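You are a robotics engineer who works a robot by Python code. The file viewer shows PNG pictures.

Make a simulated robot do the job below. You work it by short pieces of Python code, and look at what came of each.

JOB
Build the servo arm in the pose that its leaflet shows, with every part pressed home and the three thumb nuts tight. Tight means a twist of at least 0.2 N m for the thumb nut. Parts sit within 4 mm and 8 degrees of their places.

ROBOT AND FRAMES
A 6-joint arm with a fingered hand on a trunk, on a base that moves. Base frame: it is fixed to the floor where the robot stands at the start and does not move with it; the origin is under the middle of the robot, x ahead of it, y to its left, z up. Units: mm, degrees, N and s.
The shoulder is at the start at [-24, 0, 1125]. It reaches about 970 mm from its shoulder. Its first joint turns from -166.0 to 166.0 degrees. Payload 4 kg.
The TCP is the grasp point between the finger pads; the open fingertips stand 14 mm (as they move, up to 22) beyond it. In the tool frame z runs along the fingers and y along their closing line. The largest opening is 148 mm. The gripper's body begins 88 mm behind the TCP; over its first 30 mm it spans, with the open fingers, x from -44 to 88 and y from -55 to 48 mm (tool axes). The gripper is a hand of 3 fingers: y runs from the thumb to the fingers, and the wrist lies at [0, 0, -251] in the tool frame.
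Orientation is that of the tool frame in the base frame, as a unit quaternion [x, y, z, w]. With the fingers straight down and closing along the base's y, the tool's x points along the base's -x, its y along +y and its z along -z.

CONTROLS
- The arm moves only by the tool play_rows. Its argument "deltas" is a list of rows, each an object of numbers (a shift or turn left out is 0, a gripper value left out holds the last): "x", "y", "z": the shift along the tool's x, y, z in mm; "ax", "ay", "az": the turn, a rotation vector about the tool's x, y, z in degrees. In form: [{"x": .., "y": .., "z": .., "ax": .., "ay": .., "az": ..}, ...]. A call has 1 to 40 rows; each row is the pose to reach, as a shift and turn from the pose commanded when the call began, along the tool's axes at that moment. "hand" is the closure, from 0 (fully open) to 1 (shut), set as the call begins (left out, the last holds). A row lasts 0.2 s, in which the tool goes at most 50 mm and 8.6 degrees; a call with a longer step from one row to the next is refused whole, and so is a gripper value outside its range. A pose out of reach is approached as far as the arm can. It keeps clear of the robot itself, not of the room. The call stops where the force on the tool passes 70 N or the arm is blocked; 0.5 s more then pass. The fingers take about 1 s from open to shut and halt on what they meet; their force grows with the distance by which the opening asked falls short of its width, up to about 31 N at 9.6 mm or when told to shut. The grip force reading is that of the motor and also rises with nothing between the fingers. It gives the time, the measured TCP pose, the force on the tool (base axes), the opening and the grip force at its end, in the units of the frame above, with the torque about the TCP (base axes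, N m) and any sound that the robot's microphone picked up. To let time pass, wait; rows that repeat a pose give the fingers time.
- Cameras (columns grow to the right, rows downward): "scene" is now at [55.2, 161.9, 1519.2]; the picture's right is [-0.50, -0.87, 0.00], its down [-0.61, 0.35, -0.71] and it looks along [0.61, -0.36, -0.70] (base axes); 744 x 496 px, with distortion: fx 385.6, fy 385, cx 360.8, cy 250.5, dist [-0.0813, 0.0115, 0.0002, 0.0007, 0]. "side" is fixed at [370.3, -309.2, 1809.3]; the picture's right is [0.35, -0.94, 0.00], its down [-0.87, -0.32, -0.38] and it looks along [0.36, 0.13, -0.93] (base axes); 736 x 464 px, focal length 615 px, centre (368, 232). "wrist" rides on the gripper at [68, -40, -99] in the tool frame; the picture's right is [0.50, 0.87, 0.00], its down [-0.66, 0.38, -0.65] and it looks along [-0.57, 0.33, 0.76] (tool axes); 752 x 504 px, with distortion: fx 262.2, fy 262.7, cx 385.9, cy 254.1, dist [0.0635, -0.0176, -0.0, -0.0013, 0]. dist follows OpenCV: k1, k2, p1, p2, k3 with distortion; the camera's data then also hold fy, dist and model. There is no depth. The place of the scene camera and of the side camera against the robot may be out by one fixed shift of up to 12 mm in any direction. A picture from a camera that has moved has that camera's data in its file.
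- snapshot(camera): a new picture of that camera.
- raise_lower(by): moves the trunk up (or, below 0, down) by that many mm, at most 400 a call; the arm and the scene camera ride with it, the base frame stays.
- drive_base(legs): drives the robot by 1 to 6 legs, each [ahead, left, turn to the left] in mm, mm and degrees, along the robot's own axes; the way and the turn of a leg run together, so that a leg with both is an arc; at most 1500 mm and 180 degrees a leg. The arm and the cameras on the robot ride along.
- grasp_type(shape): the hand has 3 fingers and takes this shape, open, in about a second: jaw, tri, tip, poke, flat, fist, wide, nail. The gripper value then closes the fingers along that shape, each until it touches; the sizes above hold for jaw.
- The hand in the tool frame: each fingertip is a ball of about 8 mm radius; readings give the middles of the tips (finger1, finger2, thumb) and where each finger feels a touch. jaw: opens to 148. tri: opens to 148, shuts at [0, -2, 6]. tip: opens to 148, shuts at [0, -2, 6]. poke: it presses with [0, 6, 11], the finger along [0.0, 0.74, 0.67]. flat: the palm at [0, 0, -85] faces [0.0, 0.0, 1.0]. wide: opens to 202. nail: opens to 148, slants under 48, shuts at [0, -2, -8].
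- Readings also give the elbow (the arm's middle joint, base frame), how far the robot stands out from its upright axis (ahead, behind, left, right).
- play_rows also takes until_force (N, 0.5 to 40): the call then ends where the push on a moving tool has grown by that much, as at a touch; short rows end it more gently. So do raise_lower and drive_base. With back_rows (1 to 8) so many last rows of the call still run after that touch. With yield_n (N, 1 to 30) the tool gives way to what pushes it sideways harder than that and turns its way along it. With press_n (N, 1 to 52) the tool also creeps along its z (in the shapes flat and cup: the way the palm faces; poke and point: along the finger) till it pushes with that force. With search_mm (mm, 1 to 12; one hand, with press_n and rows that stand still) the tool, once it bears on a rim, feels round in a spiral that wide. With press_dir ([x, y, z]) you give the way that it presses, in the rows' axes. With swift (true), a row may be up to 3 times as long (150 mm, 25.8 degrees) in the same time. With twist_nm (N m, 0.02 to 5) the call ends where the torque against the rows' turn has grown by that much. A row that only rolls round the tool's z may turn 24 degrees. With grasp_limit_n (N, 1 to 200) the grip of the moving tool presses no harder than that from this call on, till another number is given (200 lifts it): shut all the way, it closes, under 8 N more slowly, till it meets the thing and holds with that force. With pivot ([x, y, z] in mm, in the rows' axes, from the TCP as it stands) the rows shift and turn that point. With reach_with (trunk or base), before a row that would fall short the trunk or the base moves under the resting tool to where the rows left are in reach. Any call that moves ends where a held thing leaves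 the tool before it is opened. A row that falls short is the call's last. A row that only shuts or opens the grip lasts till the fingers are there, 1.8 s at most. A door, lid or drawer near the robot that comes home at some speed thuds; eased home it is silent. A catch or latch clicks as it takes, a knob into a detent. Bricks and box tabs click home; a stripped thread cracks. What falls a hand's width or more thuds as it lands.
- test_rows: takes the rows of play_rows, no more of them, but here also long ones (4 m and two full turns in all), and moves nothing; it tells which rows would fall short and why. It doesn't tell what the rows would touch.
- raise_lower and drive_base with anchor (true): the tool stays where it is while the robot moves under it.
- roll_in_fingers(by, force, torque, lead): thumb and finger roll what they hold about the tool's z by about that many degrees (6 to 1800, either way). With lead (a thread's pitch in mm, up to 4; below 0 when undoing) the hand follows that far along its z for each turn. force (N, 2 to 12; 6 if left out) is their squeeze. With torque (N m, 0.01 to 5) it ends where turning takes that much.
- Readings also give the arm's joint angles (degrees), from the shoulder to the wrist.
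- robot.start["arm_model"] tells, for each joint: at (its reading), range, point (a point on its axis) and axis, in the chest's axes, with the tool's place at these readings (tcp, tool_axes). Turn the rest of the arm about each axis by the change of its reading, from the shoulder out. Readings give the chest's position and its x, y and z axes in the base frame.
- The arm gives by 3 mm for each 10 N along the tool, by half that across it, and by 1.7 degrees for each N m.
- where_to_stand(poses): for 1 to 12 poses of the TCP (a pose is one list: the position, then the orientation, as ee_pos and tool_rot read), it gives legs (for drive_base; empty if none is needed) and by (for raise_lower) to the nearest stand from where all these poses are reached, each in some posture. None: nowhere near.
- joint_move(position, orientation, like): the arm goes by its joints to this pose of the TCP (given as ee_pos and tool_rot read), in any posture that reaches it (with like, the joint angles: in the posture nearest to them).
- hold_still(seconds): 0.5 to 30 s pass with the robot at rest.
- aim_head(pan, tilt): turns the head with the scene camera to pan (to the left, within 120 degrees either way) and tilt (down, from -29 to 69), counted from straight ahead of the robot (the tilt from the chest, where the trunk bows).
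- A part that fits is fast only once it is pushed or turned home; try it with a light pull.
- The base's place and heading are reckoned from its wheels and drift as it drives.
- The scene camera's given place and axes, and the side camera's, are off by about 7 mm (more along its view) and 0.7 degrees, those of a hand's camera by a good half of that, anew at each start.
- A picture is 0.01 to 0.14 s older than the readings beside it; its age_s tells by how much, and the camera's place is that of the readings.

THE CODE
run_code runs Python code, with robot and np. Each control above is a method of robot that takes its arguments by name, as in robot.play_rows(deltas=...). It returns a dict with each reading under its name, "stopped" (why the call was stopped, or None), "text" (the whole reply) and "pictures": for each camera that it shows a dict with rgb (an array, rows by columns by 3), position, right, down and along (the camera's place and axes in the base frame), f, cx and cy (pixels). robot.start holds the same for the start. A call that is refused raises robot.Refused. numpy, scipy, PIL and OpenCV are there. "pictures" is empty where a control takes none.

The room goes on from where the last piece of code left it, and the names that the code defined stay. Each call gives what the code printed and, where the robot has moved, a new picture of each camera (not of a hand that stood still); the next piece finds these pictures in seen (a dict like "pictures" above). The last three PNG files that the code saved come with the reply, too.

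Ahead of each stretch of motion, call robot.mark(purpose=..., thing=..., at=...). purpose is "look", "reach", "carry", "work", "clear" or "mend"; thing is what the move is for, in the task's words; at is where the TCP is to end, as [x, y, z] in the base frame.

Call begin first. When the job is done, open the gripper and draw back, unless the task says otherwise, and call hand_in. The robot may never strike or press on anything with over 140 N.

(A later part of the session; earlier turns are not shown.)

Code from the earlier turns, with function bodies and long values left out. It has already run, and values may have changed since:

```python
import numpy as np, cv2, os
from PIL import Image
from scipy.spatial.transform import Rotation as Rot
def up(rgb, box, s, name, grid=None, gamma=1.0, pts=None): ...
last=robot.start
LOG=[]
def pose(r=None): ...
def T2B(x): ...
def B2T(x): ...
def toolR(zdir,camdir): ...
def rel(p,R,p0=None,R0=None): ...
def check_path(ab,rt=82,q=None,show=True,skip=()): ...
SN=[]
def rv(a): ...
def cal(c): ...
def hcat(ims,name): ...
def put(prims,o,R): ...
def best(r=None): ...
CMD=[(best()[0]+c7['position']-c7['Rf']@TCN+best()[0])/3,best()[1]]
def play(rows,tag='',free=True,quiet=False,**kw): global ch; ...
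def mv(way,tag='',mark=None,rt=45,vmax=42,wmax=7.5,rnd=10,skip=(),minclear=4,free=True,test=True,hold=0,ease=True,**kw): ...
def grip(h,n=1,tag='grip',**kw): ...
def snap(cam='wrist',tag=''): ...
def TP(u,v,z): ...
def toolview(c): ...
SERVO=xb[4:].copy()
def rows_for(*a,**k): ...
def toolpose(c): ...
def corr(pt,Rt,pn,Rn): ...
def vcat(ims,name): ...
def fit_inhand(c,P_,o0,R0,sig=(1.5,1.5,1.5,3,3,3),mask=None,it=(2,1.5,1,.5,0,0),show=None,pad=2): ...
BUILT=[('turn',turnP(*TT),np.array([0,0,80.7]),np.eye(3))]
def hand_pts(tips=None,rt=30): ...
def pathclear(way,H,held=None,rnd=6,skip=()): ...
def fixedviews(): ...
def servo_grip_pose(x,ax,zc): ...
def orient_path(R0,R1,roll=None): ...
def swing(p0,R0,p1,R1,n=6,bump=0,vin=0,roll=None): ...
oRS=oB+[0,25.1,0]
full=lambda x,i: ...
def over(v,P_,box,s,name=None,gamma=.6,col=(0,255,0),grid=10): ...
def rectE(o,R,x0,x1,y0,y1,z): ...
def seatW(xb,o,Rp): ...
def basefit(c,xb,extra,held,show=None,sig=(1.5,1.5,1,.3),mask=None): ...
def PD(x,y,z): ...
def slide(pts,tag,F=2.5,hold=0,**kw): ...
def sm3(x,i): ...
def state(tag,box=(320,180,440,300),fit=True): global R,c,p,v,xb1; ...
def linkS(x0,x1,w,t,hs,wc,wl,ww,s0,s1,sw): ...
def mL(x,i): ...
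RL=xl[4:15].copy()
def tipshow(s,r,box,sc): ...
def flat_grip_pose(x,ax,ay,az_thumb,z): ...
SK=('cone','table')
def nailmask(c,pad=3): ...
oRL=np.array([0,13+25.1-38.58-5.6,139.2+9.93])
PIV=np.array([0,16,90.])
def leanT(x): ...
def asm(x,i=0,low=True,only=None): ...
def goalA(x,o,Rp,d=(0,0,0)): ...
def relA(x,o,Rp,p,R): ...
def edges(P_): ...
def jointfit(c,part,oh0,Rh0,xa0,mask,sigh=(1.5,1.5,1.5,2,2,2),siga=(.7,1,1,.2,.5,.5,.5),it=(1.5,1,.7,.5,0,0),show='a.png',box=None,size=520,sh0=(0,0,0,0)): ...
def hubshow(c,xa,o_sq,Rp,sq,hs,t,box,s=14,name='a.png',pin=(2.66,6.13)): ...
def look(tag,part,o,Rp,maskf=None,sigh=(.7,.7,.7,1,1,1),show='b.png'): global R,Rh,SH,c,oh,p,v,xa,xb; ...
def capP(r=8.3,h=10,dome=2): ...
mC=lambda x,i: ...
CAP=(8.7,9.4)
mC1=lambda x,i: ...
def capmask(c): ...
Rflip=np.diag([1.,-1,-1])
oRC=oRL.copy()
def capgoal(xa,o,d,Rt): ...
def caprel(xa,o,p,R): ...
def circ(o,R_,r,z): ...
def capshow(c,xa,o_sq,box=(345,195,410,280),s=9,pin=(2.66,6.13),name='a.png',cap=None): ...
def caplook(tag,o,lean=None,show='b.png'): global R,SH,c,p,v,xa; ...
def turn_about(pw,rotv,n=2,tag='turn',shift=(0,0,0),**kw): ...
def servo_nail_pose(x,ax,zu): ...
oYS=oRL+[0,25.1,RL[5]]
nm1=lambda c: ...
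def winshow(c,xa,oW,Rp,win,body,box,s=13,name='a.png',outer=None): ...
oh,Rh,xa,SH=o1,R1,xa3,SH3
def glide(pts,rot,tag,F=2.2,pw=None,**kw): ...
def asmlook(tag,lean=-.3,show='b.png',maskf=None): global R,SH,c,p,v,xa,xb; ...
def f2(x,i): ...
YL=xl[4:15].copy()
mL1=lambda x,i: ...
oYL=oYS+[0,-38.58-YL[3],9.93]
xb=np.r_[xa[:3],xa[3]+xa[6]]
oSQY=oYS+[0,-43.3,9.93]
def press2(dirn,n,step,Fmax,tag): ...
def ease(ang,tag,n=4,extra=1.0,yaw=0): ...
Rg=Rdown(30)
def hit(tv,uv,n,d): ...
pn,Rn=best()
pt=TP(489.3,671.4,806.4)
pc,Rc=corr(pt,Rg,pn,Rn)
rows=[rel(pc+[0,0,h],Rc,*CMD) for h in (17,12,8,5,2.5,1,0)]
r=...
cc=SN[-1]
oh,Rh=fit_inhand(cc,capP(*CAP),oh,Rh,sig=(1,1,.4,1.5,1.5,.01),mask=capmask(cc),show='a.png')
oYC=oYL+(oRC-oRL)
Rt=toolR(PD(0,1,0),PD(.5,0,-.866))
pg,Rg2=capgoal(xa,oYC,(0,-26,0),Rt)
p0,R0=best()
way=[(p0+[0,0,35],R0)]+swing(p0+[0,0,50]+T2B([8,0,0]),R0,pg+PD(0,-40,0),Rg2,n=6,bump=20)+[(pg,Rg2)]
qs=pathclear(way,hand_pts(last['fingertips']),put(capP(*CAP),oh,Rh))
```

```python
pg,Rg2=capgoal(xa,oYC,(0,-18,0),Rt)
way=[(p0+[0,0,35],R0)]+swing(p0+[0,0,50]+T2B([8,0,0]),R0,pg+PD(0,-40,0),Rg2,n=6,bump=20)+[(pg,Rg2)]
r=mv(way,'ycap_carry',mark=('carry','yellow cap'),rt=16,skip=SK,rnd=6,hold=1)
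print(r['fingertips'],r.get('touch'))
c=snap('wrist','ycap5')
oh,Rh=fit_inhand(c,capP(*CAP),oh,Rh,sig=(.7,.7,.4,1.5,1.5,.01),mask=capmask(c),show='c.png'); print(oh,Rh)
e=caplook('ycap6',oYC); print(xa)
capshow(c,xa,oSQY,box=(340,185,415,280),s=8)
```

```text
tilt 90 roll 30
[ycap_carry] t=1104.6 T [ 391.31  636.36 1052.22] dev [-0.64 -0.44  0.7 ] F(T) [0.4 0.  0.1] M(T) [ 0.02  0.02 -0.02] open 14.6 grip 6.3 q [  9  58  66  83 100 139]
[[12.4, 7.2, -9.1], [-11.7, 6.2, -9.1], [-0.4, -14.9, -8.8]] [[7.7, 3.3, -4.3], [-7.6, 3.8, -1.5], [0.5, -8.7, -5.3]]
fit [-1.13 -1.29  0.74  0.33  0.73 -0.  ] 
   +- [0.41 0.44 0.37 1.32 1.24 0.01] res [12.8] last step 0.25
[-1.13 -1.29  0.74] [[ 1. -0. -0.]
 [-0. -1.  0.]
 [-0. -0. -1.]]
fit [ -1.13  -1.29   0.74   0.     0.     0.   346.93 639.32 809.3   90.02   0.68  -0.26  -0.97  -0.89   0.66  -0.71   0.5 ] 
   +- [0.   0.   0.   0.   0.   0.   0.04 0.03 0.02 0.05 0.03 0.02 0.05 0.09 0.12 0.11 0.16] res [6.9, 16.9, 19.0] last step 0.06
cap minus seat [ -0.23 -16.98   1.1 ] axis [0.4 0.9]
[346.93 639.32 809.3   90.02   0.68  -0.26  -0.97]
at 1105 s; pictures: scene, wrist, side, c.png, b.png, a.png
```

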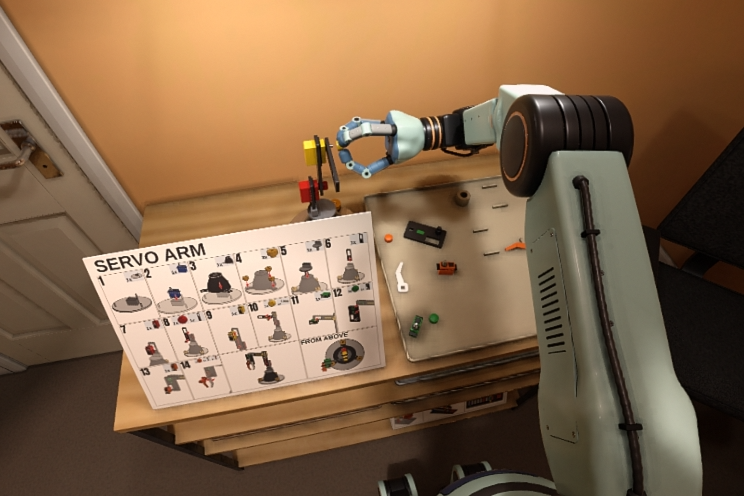

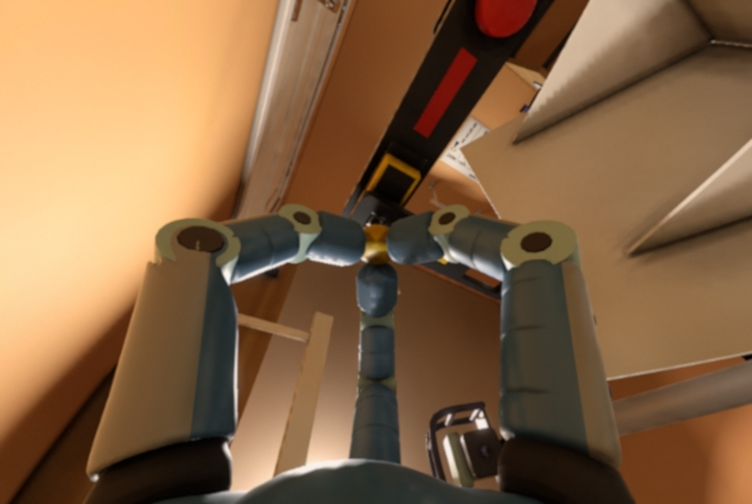

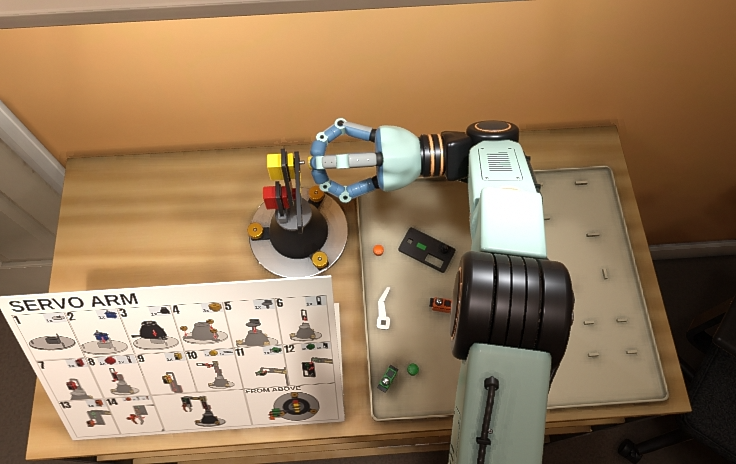

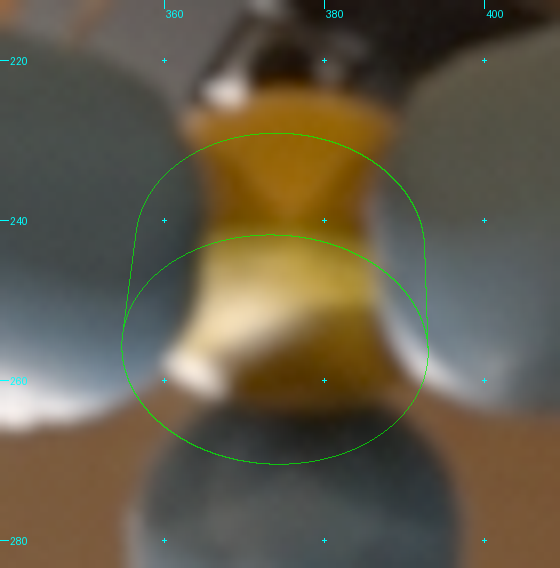

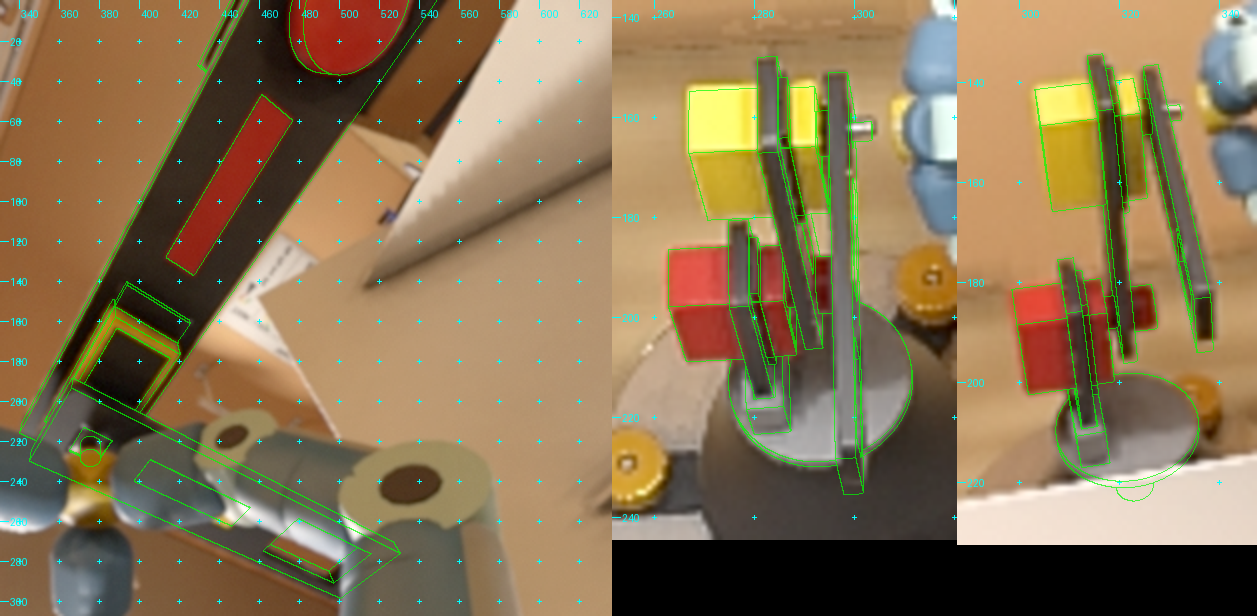

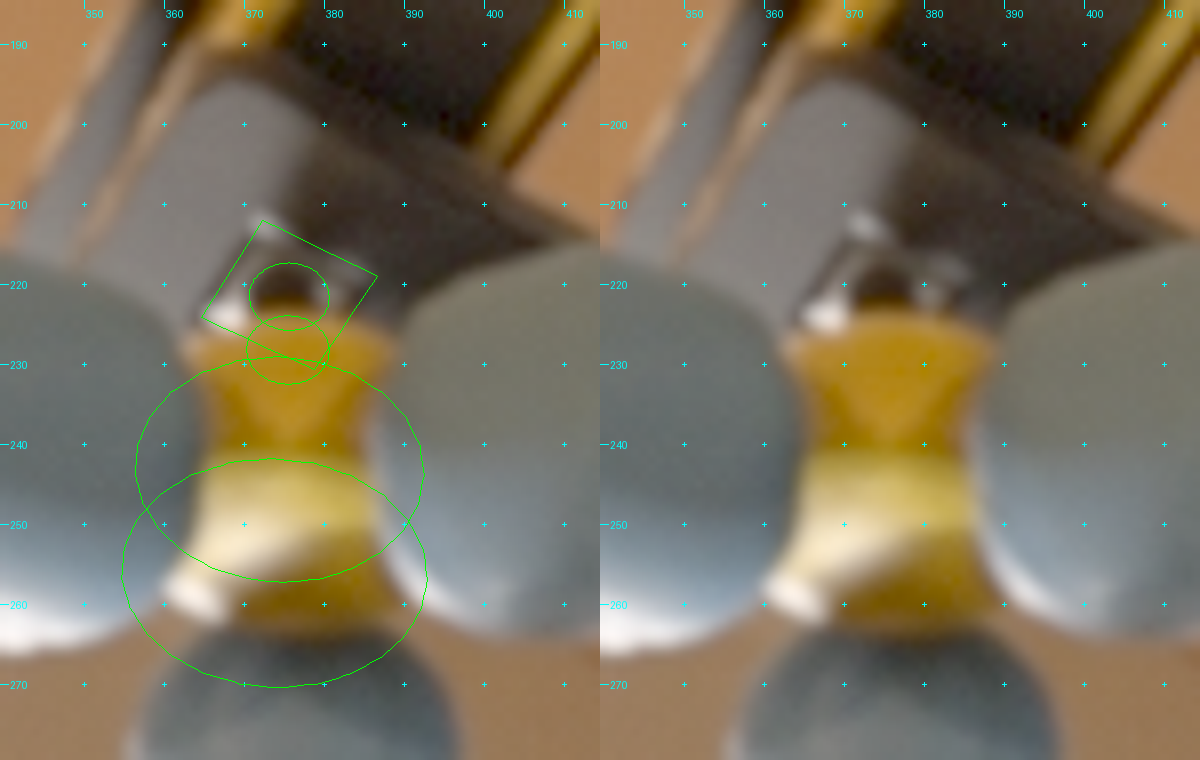

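```python
tv=toolview(c)
m=np.zeros(c['rgb'].shape[:2],np.uint8)
cv2.fillPoly(m,[np.array([(365,221),(386,221),(387,230),(384,238),(384,250),(388,260),(386,266),(364,266),(362,258),(366,250),(366,238),(364,230)])],255)
ax_=np.array([.5,.866,0]); res=[]
for a in (-22,-12,12,22):
    R0_=rv(ax_*a)@Rflip
    # keep the top centre near its place
    top=np.array([-.3,-.6,-6.5]); o0=top-R0_@[0,0,9.4]
    o1,R1=fit_inhand(c,capP(*CAP),o0,R0_,sig=(1.5,1.5,2,8,8,.01),mask=m,it=(2,1.5,1,.5,0,0),show='t%d.png'%len(res))
    print(a,o1.round(2),'axis',R1[:,2].round(3),np.degrees(np.arccos(-R1[2,2])).round(1)); res.append((o1,R1))
hcat([Image.open('t%d.png'%i).resize((380,380)) for i in range(4)],'a.png')
s=snap('side'); sc=snap('scene')
hcat([up(s['rgb'],(290,140,335,185),14,None,grid=10),up(sc['rgb'],(318,125,363,170),14,None,grid=10)],'b.png')
print(last['text'])
```

```text
fit [-4.41  2.32  0.35 -0.88  6.3   0.  ] 
   +- [0.99 0.66 1.25 2.9  3.32 0.01] res [8.6] last step 0.39
-22 [-4.41  2.32  0.35] axis [ 0.22 -0.2  -0.95] 17.4
fit [-2.99  1.32  0.69 -2.49  3.69 -0.  ] 
   +- [1.07 0.84 1.32 2.81 2.99 0.01] res [9.1] last step 0.9
-12 [-2.99  1.32  0.69] axis [ 0.12 -0.15 -0.98] 10.8
fit [ 3.46 -0.83  5.03  5.92 15.17 -0.  ] 
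   +- [0.87 0.67 1.15 2.76 2.27 0.01] res [21.4] last step 2.11
12 [ 3.46 -0.83  5.03] axis [-0.43  0.2  -0.88] 28.2
fit [ 2.73 -3.74  4.46  8.97  6.08  0.  ] 
   +- [0.99 0.95 1.18 2.63 1.71 0.01] res [20.2] last step 0.39
22 [ 2.73 -3.74  4.46] axis [-0.42  0.33 -0.85] 32.1
time_s: 1104.6
ee_pos: [742.2, -86.0, 1053.1]
tool_rot: [-0.595, 0.382, 0.595, 0.382]
wrist_force: [0.2, -0.4, 0.1]
torque: [0.03, -0.01, -0.02]
opening: 14.6
grip_force: 6.3
shape: nail
fingertips: [[12.4, 7.2, -9.1], [-11.7, 6.2, -9.1], [-0.4, -14.9, -8.8]]
touch: [[7.7, 3.3, -4.3], [-7.6, 3.8, -1.5], [0.5, -8.7, -5.3]]
joint angles: [9.0, 57.6, 0.0, 65.6, 83.0, 99.9, 138.6]
elbow: [565.6, -371.8, 1248.2]
joints allow a turn about the tool's z of: [30.0, -310.0]
trunk travel left (down, up): [-275.0, 42.0]
robot x, y, heading: [240.9, -440.9, 21.6]
stands out: [667.0, 278.0, 343.0, 260.0]
chest position: [190.7, -462.8, 1128.5]
chest axes: [[0.9227, 0.3621, -0.1321], [-0.3653, 0.9309, 0.0001], [0.123, 0.0482, 0.9912]]
head pan, tilt: [-8.0, 55.0]
stops so far: 2
at 1105 s; pictures: t3.png, a.png, b.png
```

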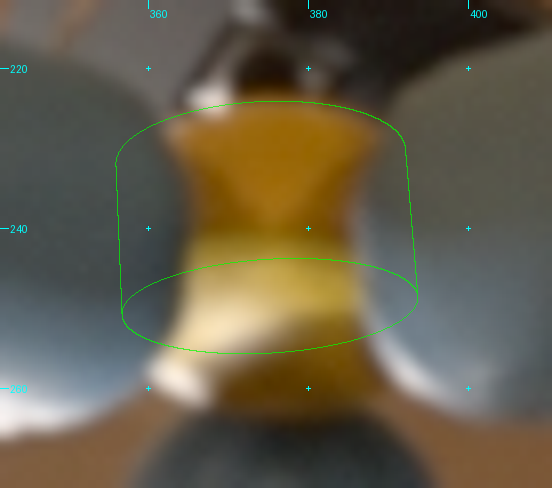

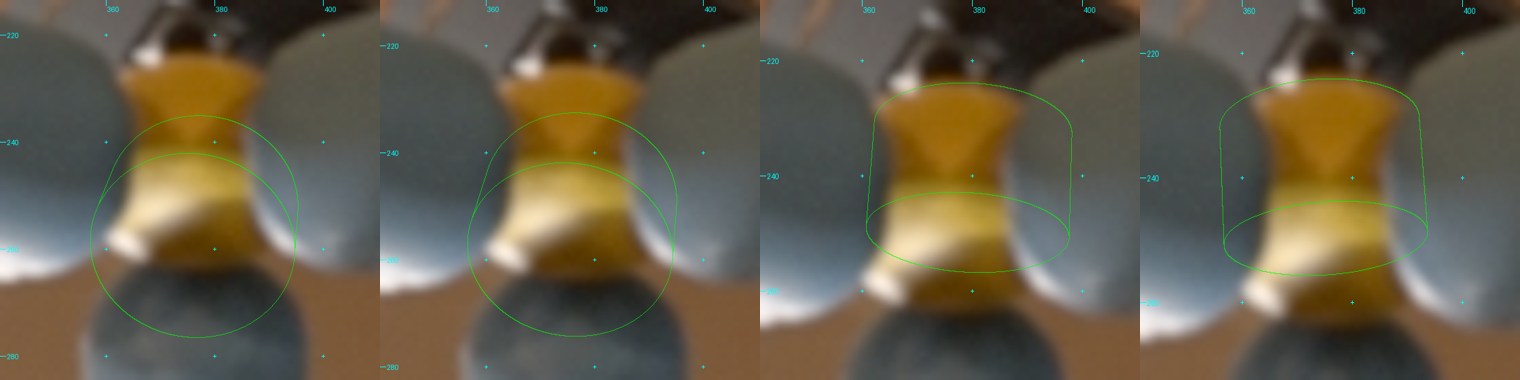

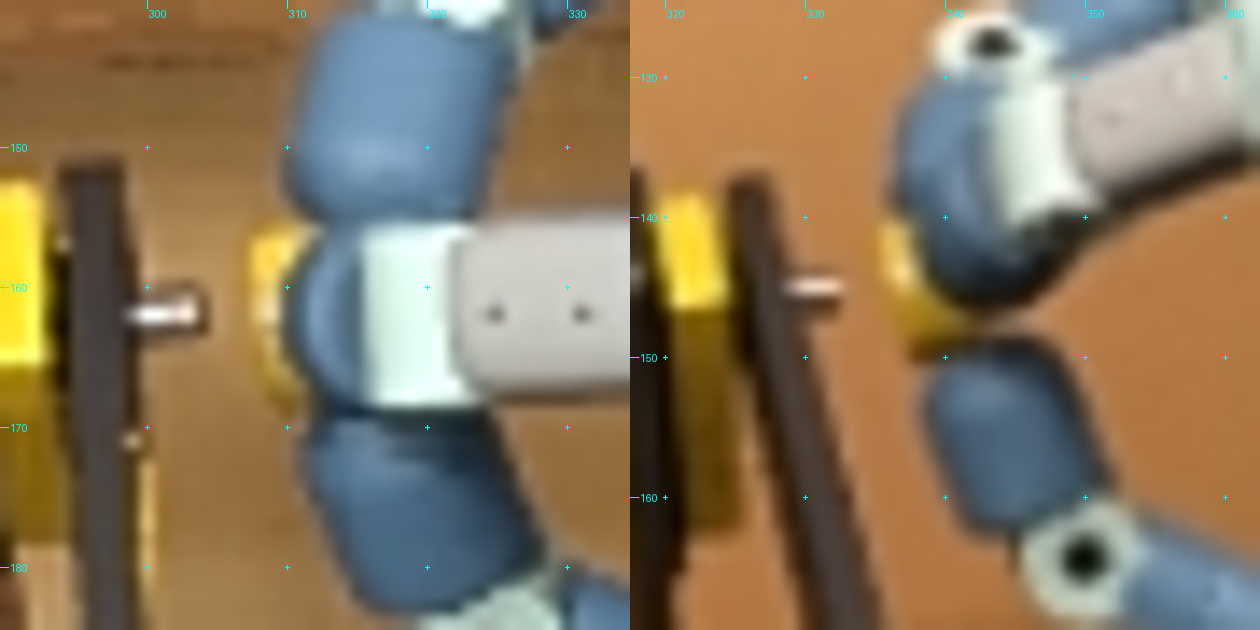

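```python
p,R=toolpose(c); e_=np.array([.866,-.5,0]); ax_=np.array([.5,.866,0])
sv,cv_=fixedviews()
def shv(w,sh): d=dict(w); d['position']=w['position']-w['right']*sh[0]-w['down']*sh[1]; return d
sv2,cv2_=shv(sv,SH[:2]),shv(cv_,SH[2:])
def ball(w,X,r):
    d=X-w['position']; d/=np.linalg.norm(d); a=np.cross(d,[0,0.3,1.]); a/=np.linalg.norm(a); b=np.cross(d,a); return [X+r*(a*np.cos(q)+b*np.sin(q)) for q in np.linspace(0,2*np.pi,25)]
rowsI=[]
for a in (10,16,22):
    R1=rv(ax_*a)@Rflip
    # near top rim point on the ray through (375.5,241.3), at e=8.2
    N=hit(tv,(375.3,241.0),e_,8.2); o1=N-R1@np.r_[Rflip@e_*8.7]-R1@[0,0,9.4]
    print(a,N.round(1),o1.round(2))
    E=[circ(p+R@o1,R@R1,8.7,z) for z in (0,9.4)]
    ims=[over(cal(c),E+[ball(cal(c),p+R@np.array(t),8) for t in c['tips']],(350,212,405,277),6,gamma=.6)]
    for w,b in ((sv2,(296,148,324,176)),(cv2_,(326,132,354,160))):
        ims.append(over(w,E+[ball(w,p+R@np.array(t),8) for t in c['tips']],b,14,gamma=.8))
    hcat(ims,'t.png'); rowsI.append(Image.open('t.png').copy())
vcat(rowsI,'a.png')
```

```text
10 [ 6.7 -4.9 -8. ] [ 0.66 -1.38  2.77]
16 [ 6.7 -4.9 -8. ] [ 1.67 -1.97  3.44]
22 [ 6.7 -4.9 -8. ] [ 2.73 -2.58  3.98]
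at 1105 s; pictures: t.png, a.png
```

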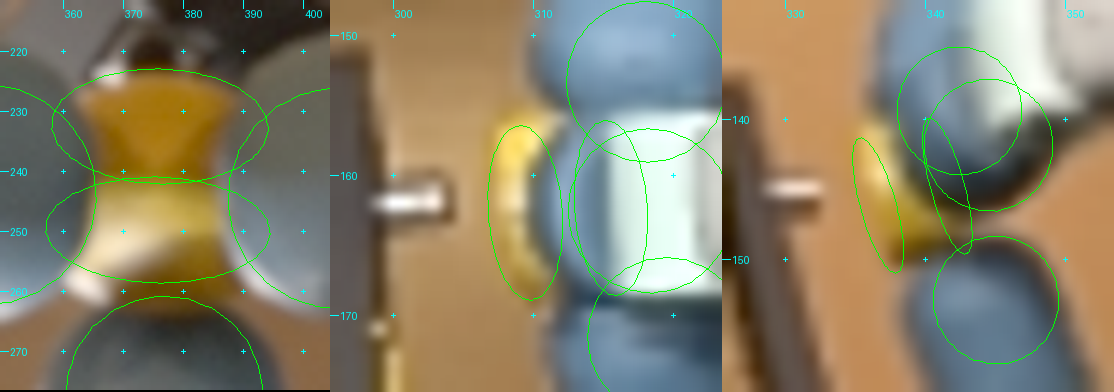

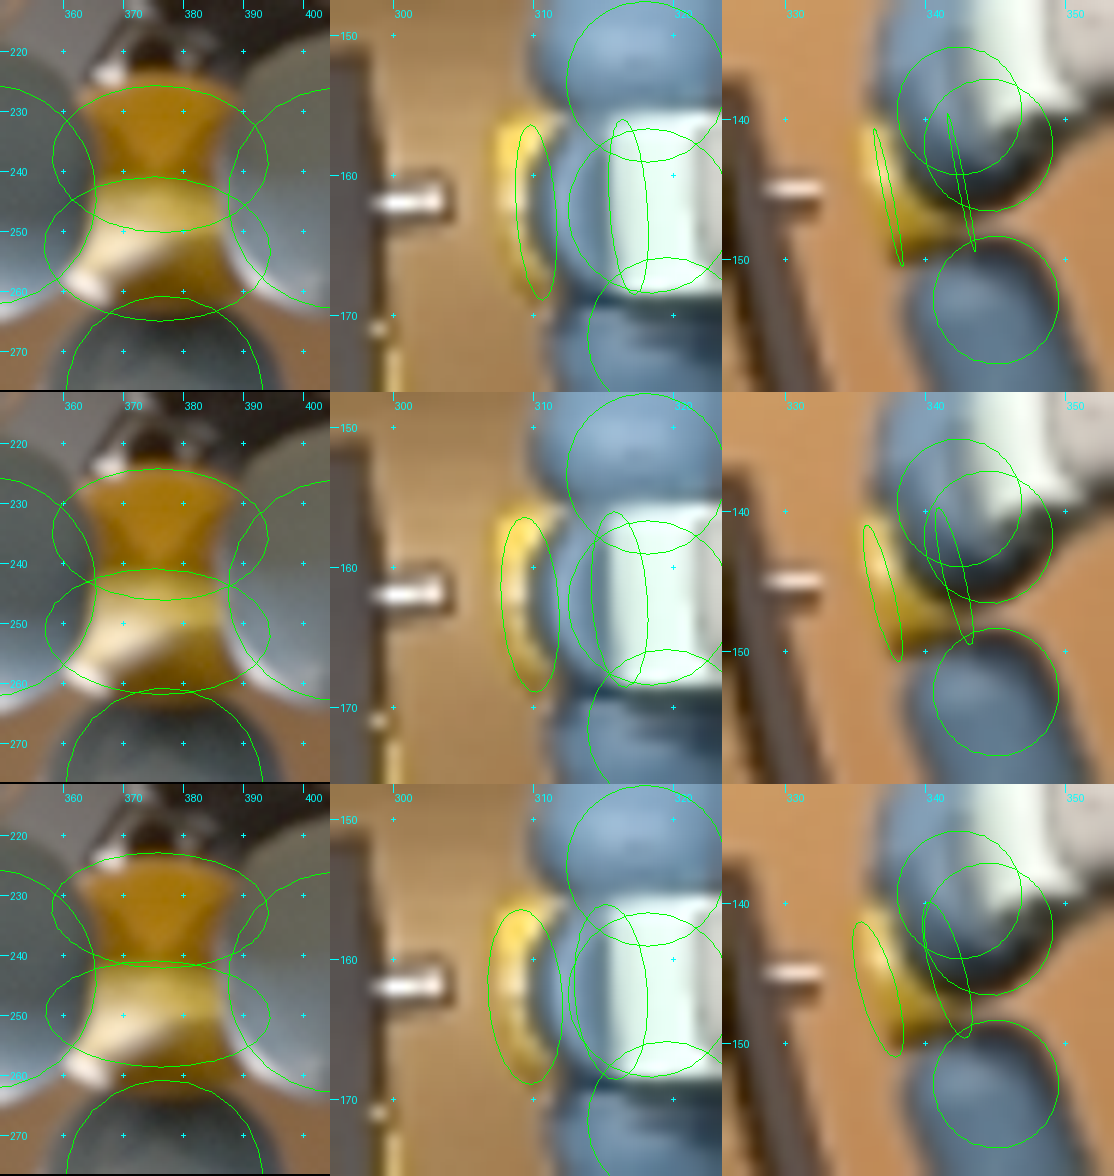

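```python
for i in (528,529,530,531,533,590,591): print(LOG[i]['tag'],LOG[i]['fingertips'],LOG[i].get('touch'),LOG[i]['opening'])
L=[(s['id'],s['tag']) for s in SN if s['cam']=='wrist' and 'cap' in s['tag']]; print(L)
ids=[i for i,t in L if t.startswith('rcap')][:4]
ims=[up(SN[i]['rgb'],(352,212,400,276),7,None,grid=10,gamma=.5) for i in ids[:3]]
# average several pictures for less grain
acc=np.mean([robot.snapshot(camera='wrist')['pictures']['wrist']['rgb'].astype(float) for k in range(6)],0).astype(np.uint8)
hcat(ims,'a.png'); hcat([up(acc,(352,212,400,276),14,None,grid=10,gamma=.6),up(cc['rgb'],(352,212,400,276),14,None,grid=10,gamma=.6)],'b.png')
```

```text
grip [[12.5, 6.9, -8.8], [-12.8, 7.2, -9.1], [-0.5, -15.1, -9.4]] [[7.9, 3.2, -7.7], [-8.5, 4.0, -8.7], [0.6, -8.3, -8.0]] 15.4
rcap_carry [[12.6, 6.0, -7.6], [-13.4, 6.4, -9.0], [-0.5, -15.1, -9.4]] [[8.4, 4.3, -7.6], [-8.3, 3.0, -8.4], [1.0, -10.1, -7.2]] 15.7
rcap_on [[12.6, 6.0, -7.6], [-13.8, 7.1, -8.8], [-0.5, -15.1, -9.4]] [[7.8, 2.9, -8.4], [-7.7, 3.1, -8.0], [-1.0, -9.3, -7.4]] 15.5
rcap_press [[12.6, 6.0, -7.6], [-13.8, 7.1, -8.8], [-0.5, -15.1, -9.4]] [[7.0, 2.3, -8.0], [-8.2, 4.4, -6.2], [-0.5, -9.0, -7.5]] 16.1
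rcap_press [[13.2, 6.6, -8.9], [-13.8, 7.1, -8.8], [-0.1, -14.7, -9.8]] [[8.2, 3.1, -8.7], [-7.8, 3.5, -8.4], [0.2, -9.4, -9.2]] 16.3
grip [[12.4, 7.2, -9.1], [-13.5, 7.1, -9.4], [-0.4, -14.9, -8.8]] [[6.9, 4.3, -8.0], [-8.9, 4.3, -8.2], [0.0, -9.3, -7.0]] 15.1
ycap_carry [[12.4, 7.2, -9.1], [-11.7, 6.2, -9.1], [-0.4, -14.9, -8.8]] [[7.7, 3.3, -4.3], [-7.6, 3.8, -1.5], [0.5, -8.7, -5.3]] 14.6
[(227, 'to_rcap'), (228, 'rcap_grip'), (229, 'rcap_carry'), (230, 'rcap_on'), (233, 'rcap_press'), (236, 'rcap_press'), (239, 'rcap_press'), (242, 'rcap_off'), (245, 'rcap_press2'), (306, 'to_ycap'), (307, 'ycap0'), (309, 'ycap1'), (310, 'ycap2'), (311, 'ycap3'), (312, 'ycap4'), (313, 'ycap5'), (314, 'ycap6')]
at 1105 s; pictures: a.png, b.png
```

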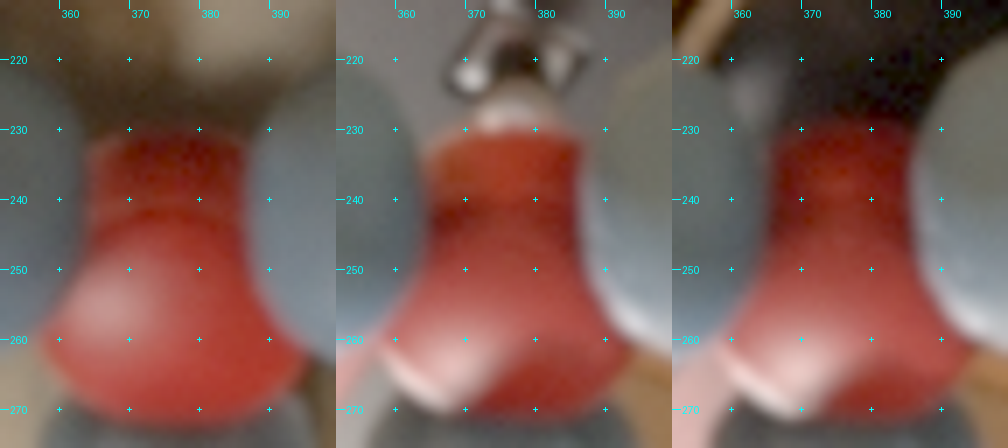

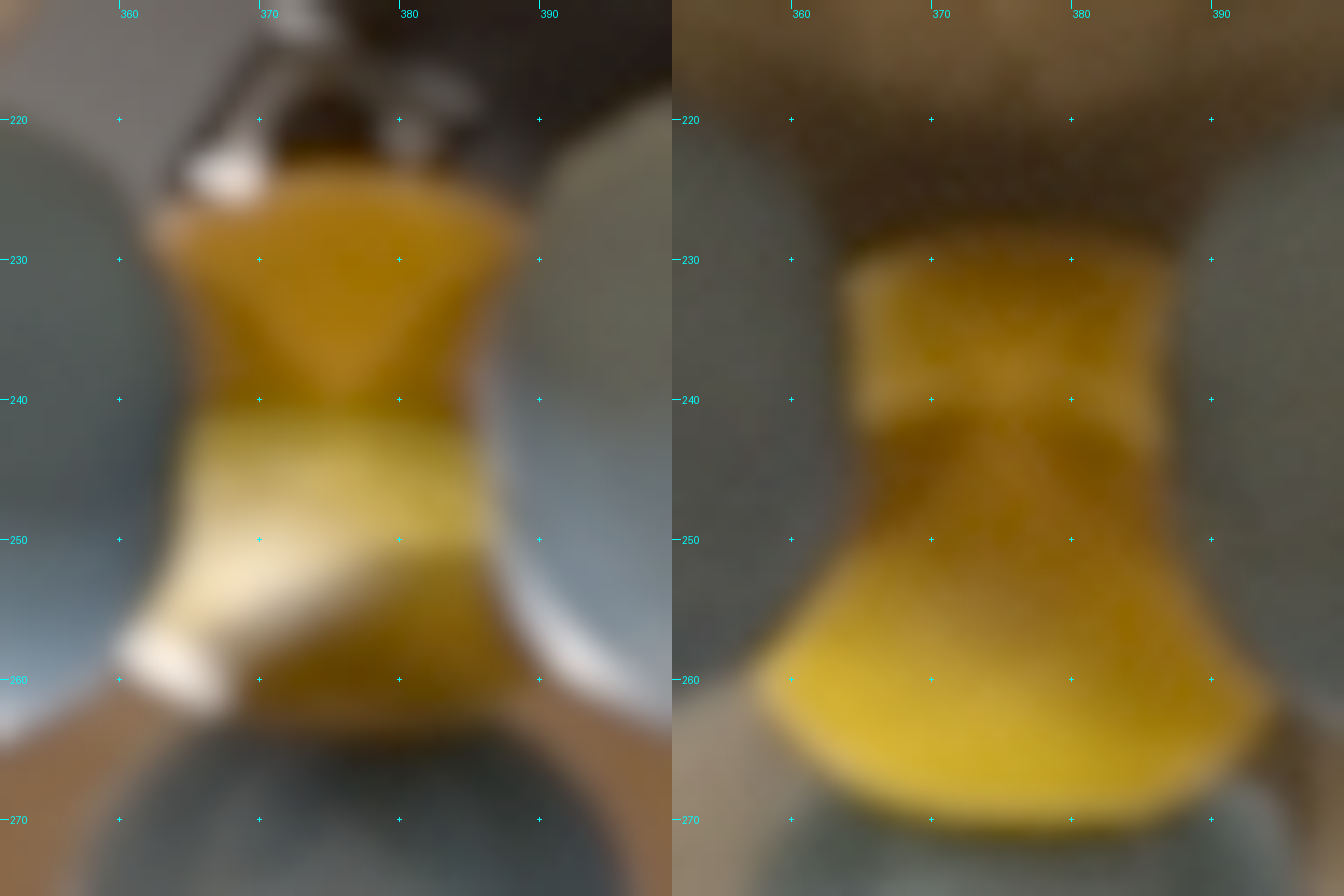

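```python
ca=dict(c); ca['rgb']=acc
m=np.zeros(c['rgb'].shape[:2],np.uint8)
cv2.fillPoly(m,[np.array([(371,221),(386,222),(386,230),(383,238),(383,250),(386,260),(384,266),(370,266),(368,258),(367,250),(367,238),(365,230),(365,227),(371,226)])],255)
R1=rv(ax_*17)@Rflip; N=hit(tv,(375.3,241.0),e_,8.2); o1=N-R1@np.r_[Rflip@e_*8.7]-R1@[0,0,9.4]
o2,R2=fit_inhand(ca,capP(*CAP),o1,R1,sig=(.5,.5,.5,3,3,.01),mask=m,it=(1,.7,.5,0,0),show='a.png'); print(o1,o2,R2[:,2],np.degrees(np.arccos(-R2[2,2])))
oh,Rh=(o1+o2)/2,Rot.from_matrix([R1,R2]).mean().as_matrix()
def capgoal(xa,o,d,Rt):
    oo,R_=leanT(xa); a=Rt@Rh[:,2]; b=-R_[:,1]; cr=np.cross(a,b); ang=np.degrees(np.arctan2(np.linalg.norm(cr),a@b)); Rn=rv(cr/max(np.linalg.norm(cr),1e-9)*ang)@Rt
    return oo+R_@(np.array(o)+d)-Rn@oh,Rn
pn,Rn=toolpose(c); caprel(xa,oYC,pn,Rn)
pg,Rg2=capgoal(xa,oYC,(0,-12,0),Rn); print(B2T(pg),B2T(Rg2[:,2]))
qs=pathclear(corr(pg,Rg2,pn,Rn),hand_pts(last['fingertips']),put(capP(*CAP),oh,Rh))
```

```text
fit [ 2.28 -2.28  3.87  0.81  3.9  -0.  ] 
   +- [0.35 0.4  0.4  1.74 1.47 0.01] res [10.5] last step 0.95
[ 1.84 -2.07  3.54] [ 2.28 -2.28  3.87] [-0.32  0.16 -0.93] 20.818353111860915
cap minus seat [  0.61 -14.04  -2.13] axis [-8.1 17. ]
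[ 390.06  636.11 1053.1 ] [-0.95 -0.14  0.3 ]
hand [18, 18, 17, 16, 16]
floor [952, 945, 938, 923, 916]
part [9, 9, 10, 10, 10]
part low [1042, 1042, 1042, 1043, 1043]
rows 5 ikerr 2.2 maxdq 5.1 qend [  7.  72.   0.  48.  94. 115. 145.] {'leaflet': (133, 37, 4), 'table': (118, 30, 4), 'wall': (104, 30, 4)}
at 1105 s; pictures: a.png
```

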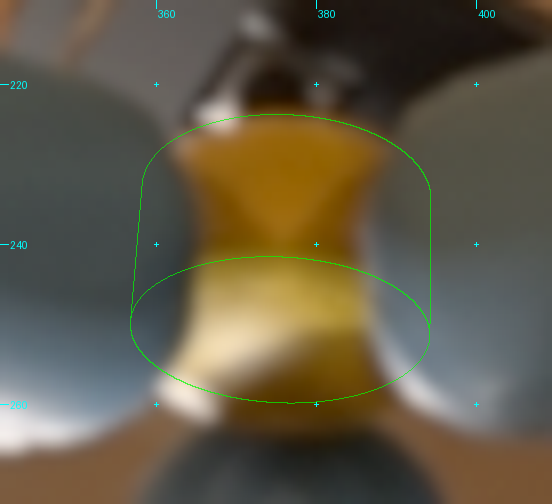

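```python
print([(j['range']) for j in robot.start['arm_model']['joints']] if 'joints' in robot.start['arm_model'] else robot.start['arm_model'])
R1=rv(ax_*18)@Rflip; oh=np.array([2.0,-2.15,3.65]); Rh=R1
for lean in (0.7,-2,-3.5):
    x_=xa.copy(); x_[4]=lean
    _,Rg2=capgoal(x_,oYC,(0,-12,0),Rn); oo,R_=leanT(xa); pg=oo+R_@(oYC+[0,-11,0])-Rg2@oh
    pc,Rc=corr(pg,Rg2,pn,Rn); rows,ab=rows_for([(pc,Rc)],*CMD,vmax=25,wmax=6); print(lean,robot.test_rows(deltas=rows)['text']); check_path(ab,16,skip=SK)
```

```text
{'at': [42.9, 12.71, 0.0, 111.43, 6.71, 50.47, -136.94], 'range': [[-164.0, 164.0], [-84.0, 118.0], [0.0, 0.0], [2.0, 147.0], [-164.0, 164.0], [-115.0, 115.0], [-172.0, 172.0]], 'point': [[30.0, 0.0, -167.5], [30.0, 0.0, 0.0], [48.1, -16.8, 109.6], [117.5, -81.3, 356.9], [200.2, -158.1, 326.3], [342.7, -290.6, 194.4], [351.9, -290.6, 125.0]], 'axis': [[0.0, 0.0, -1.0], [0.6808, 0.7325, 0.0], [0.0, 0.0, 0.0], [0.6808, 0.7325, 0.0], [0.6063, -0.5635, -0.5612], [0.7241, 0.6829, 0.0967], [0.1324, 0.0, -0.9912]], 'slides': [False, False, False, False, False, False, False], 'tcp': [375.8, -290.6, -54.1], 'tool_axes': [[-0.9912, -0.0001, -0.1324], [-0.0001, 1.0, 0.0], [0.1324, 0.0, -0.9912]]}
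0.7 every row is in reach
fingertips at the last pose, as now bent (base frame): [[738.0, -93.0, 1039.0], [742.0, -99.0, 1062.0], [758.0, -84.0, 1051.0]]
rows 5 ikerr 0.0 maxdq 5.0 qend [  7.  72.   0.  47.  93. 115. 145.] {'leaflet': (133, 37, 4), 'wall': (102, 30, 4)}
-2 every row is in reach
fingertips at the last pose, as now bent (base frame): [[739.0, -94.0, 1040.0], [741.0, -99.0, 1063.0], [759.0, -84.0, 1052.0]]
rows 4 ikerr 0.0 maxdq 6.1 qend [  7.  70.   0.  48.  91. 114. 145.] {'leaflet': (139, 37, 3), 'wall': (102, 30, 3)}
-3.5 every row is in reach
fingertips at the last pose, as now bent (base frame): [[739.0, -94.0, 1040.0], [741.0, -98.0, 1064.0], [759.0, -84.0, 1052.0]]
rows 4 ikerr 0.0 maxdq 5.9 qend [  7.  69.   0.  49.  90. 113. 146.] {'leaflet': (140, 12, 0), 'wall': (103, 30, 3)}
at 1105 s; pictures: scene, wrist, side
```

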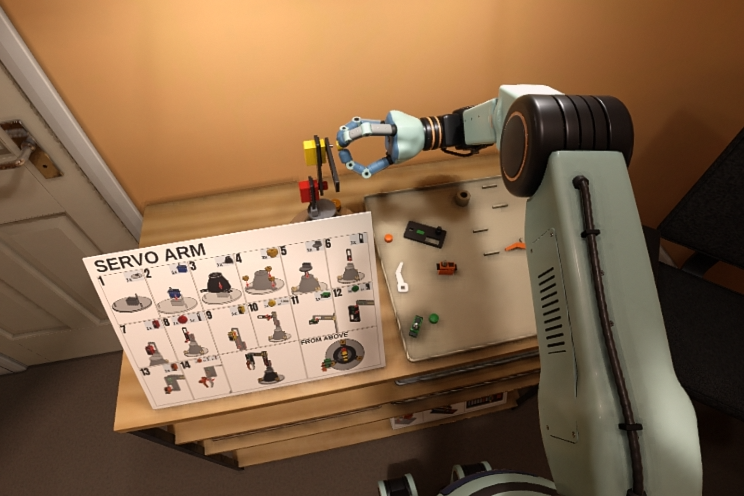

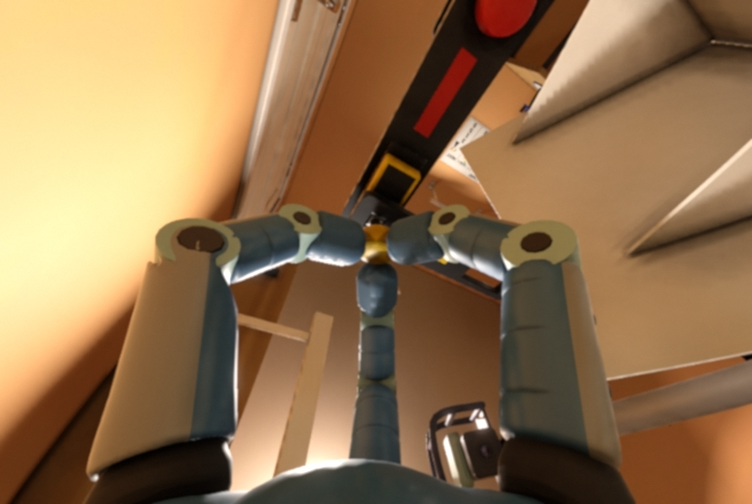

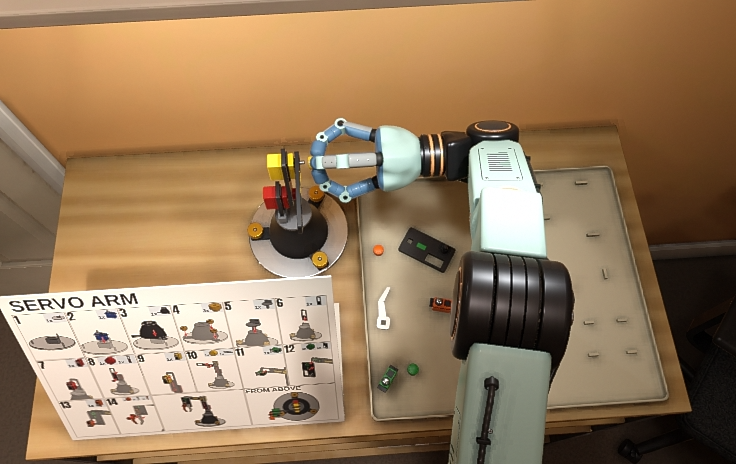

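```python
x_=xa.copy(); x_[4]=-2.3
_,Rg2=capgoal(x_,oYC,(0,-12,0),Rn); oo,R_=leanT(xa); pg=oo+R_@(oYC+[0,-10.5,0])-Rg2@oh
r=mv(corr(pg,Rg2,pn,Rn),'ycap_tilt',rt=16,skip=SK,wmax=5,hold=1); print(r['fingertips'],r.get('touch'))
e=caplook('ycap7',oYC); print(xa)
capshow(c,xa,oSQY,box=(340,190,415,280),s=8)
sv,cv_=fixedviews(); E=[circ(p+R@oh,R@Rh,8.7,z) for z in (0,9.4)]
hcat([over(shv(w,s_),E_,b,12,gamma=.8) for w,s_,b in ((sv,SH[:2],(292,148,320,176)),(cv_,SH[2:],(322,132,350,160))) for E_ in (E,[])],'c.png')
```

```text
[ycap_tilt] t=1106.1 T [ 389.35  635.97 1052.43] dev [ 0.53 -0.75 -0.49] F(T) [-0.   1.1 -0.6] M(T) [-0.01  0.02  0.01] open 14.7 grip 5.8 q [  7  70  49  91 113 145]
[[12.4, 7.2, -9.1], [-13.6, 6.1, -9.3], [-0.4, -14.9, -8.8]] [[8.0, 2.7, -3.4], [-8.8, 3.2, -2.1], [-0.2, -10.4, -3.8]]
fit [  2.    -2.15   3.65   0.     0.     0.   347.56 639.59 808.57  90.32   0.82  -0.35  -0.67  -2.03   0.38  -1.75   0.21] 
   +- [0.   0.   0.   0.   0.   0.   0.04 0.03 0.02 0.05 0.02 0.02 0.05 0.08 0.12 0.1  0.15] res [7.6, 16.5, 18.0] last step 0.09
cap minus seat [ -0.53 -10.45   0.2 ] axis [-0.8  3.3]
[347.56 639.59 808.57  90.32   0.82  -0.35  -0.67]
at 1106 s; pictures: scene, wrist, side, b.png, a.png, c.png
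```

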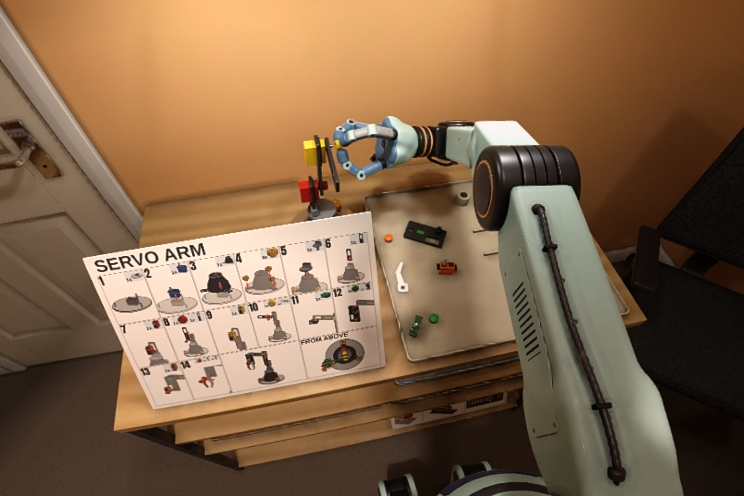

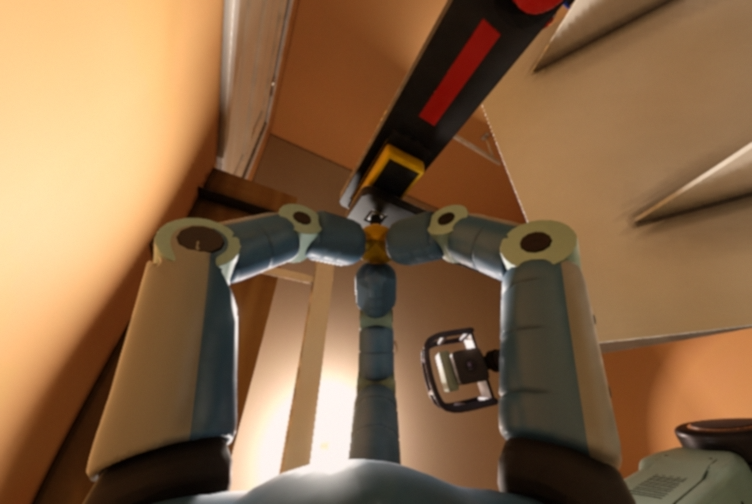

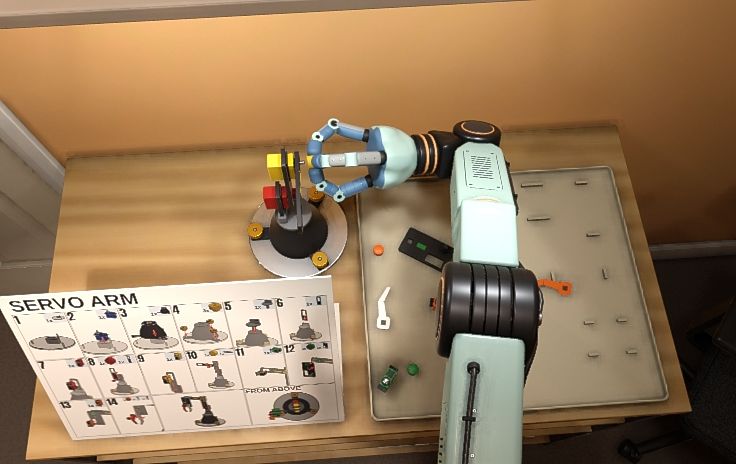

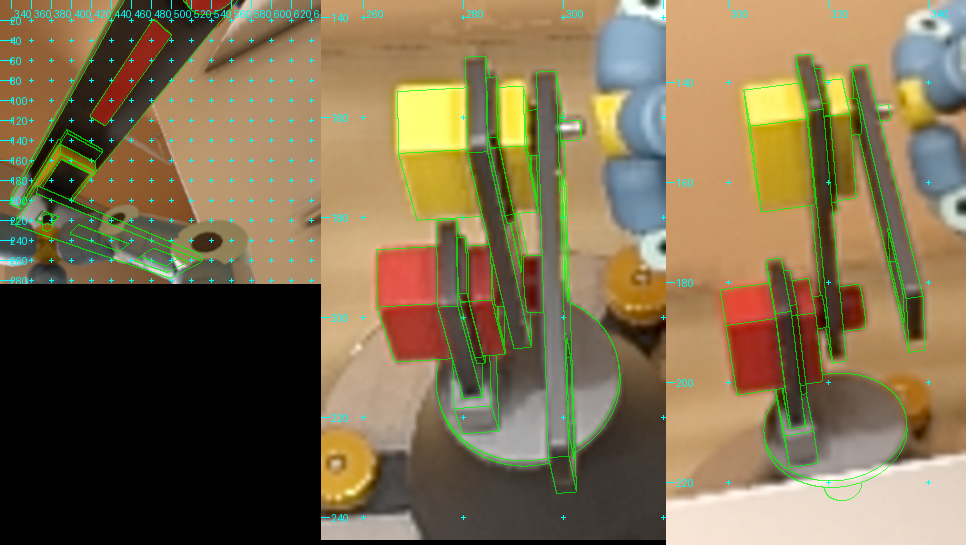

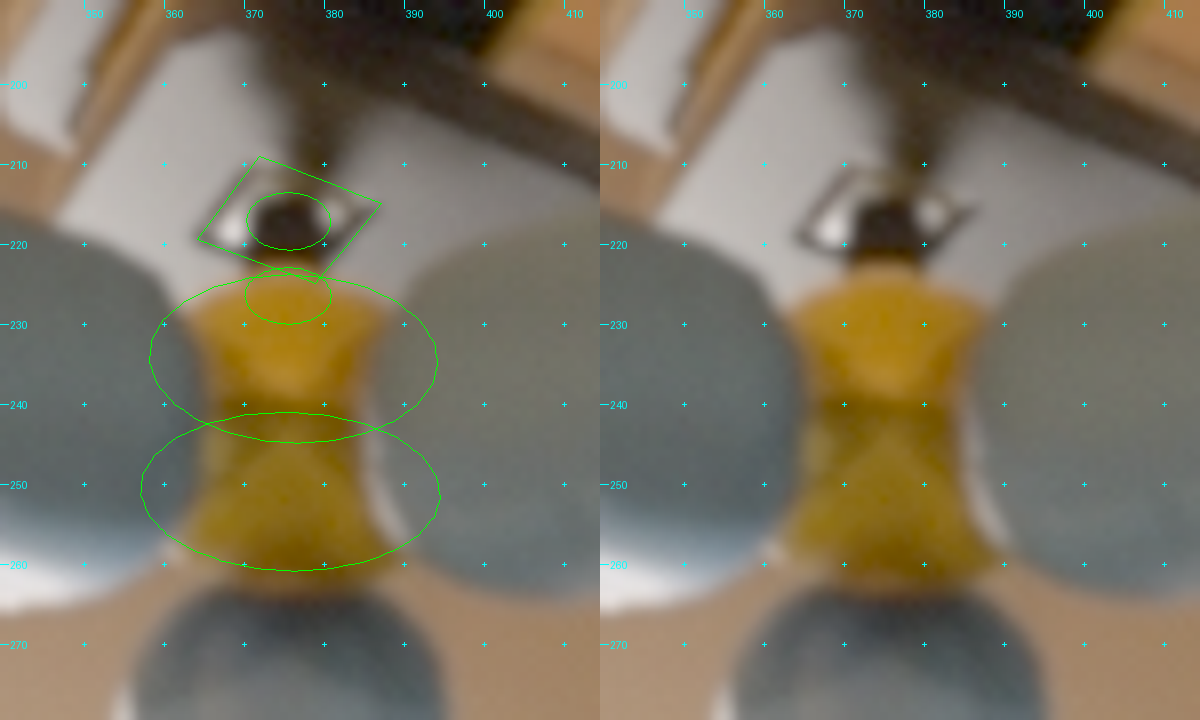

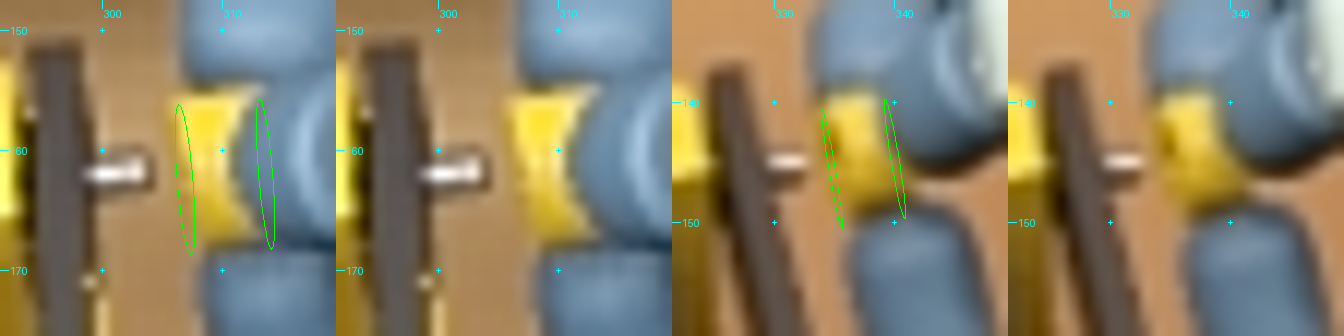

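```python
robot.mark(purpose='work',thing='yellow cap',at=[float(x) for x in best()[0]+PD(0,18,0)])
r=slide([(.5,1.2,-.7),(.7,2.5,-.9),(.7,4,-.9),(.7,5.5,-.9),(.7,7,-.9),(.7,8.5,-.9)],'ycap_on',F=2.5,hold=1); print(r['fingertips'],r.get('touch'))
e=caplook('ycap8',oYC); print(xa)
capshow(c,xa,oSQY,box=(340,190,415,280),s=8)
def fixshow(bs,bc,E=[],s=12,name='c.png'):
    sv,cv_=fixedviews(); hcat([over(shv(w,s_),E_,b,s,gamma=.8) for w,s_,b in ((sv,SH[:2],bs),(cv_,SH[2:],bc)) for E_ in ((E,[]) if E else ([],))],name)
fixshow((288,148,316,176),(318,132,346,160),[circ(p+R@oh,R@Rh,8.7,z) for z in (0,9.4)])
```

```text
[ycap_on] t=1107.7 T [ 379.81  637.26 1052.23] dev [-0.68 -0.    0.36] F(T) [-0.3  0.3  0. ] M(T) [ 0.   -0.01 -0.01] open 14.6 grip 6.0 q [  7  70  49  91 113 145]
   went (plate XYZ) [ 1.2  9.6 -0.2]
[[12.7, 5.9, -9.8], [-13.6, 6.1, -9.3], [-0.4, -14.9, -8.8]] [[8.3, 3.5, -4.9], [-7.4, 3.1, -1.8], [0.1, -10.0, -3.5]]
fit [  2.    -2.15   3.65   0.     0.     0.   345.61 639.37 809.15  90.33  -0.    -0.13  -1.28  -1.54   0.7   -1.04   0.68] 
   +- [0.   0.   0.   0.   0.   0.   0.04 0.03 0.02 0.06 0.03 0.02 0.06 0.1  0.15 0.11 0.17] res [9.8, 19.7, 19.3] last step 0.29
cap minus seat [ 0.96 -4.98 -1.34] axis [-0.3  2.3]
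[345.61 639.37 809.15  90.33  -0.    -0.13  -1.28]
at 1108 s; pictures: scene, wrist, side, b.png, a.png, c.png
```

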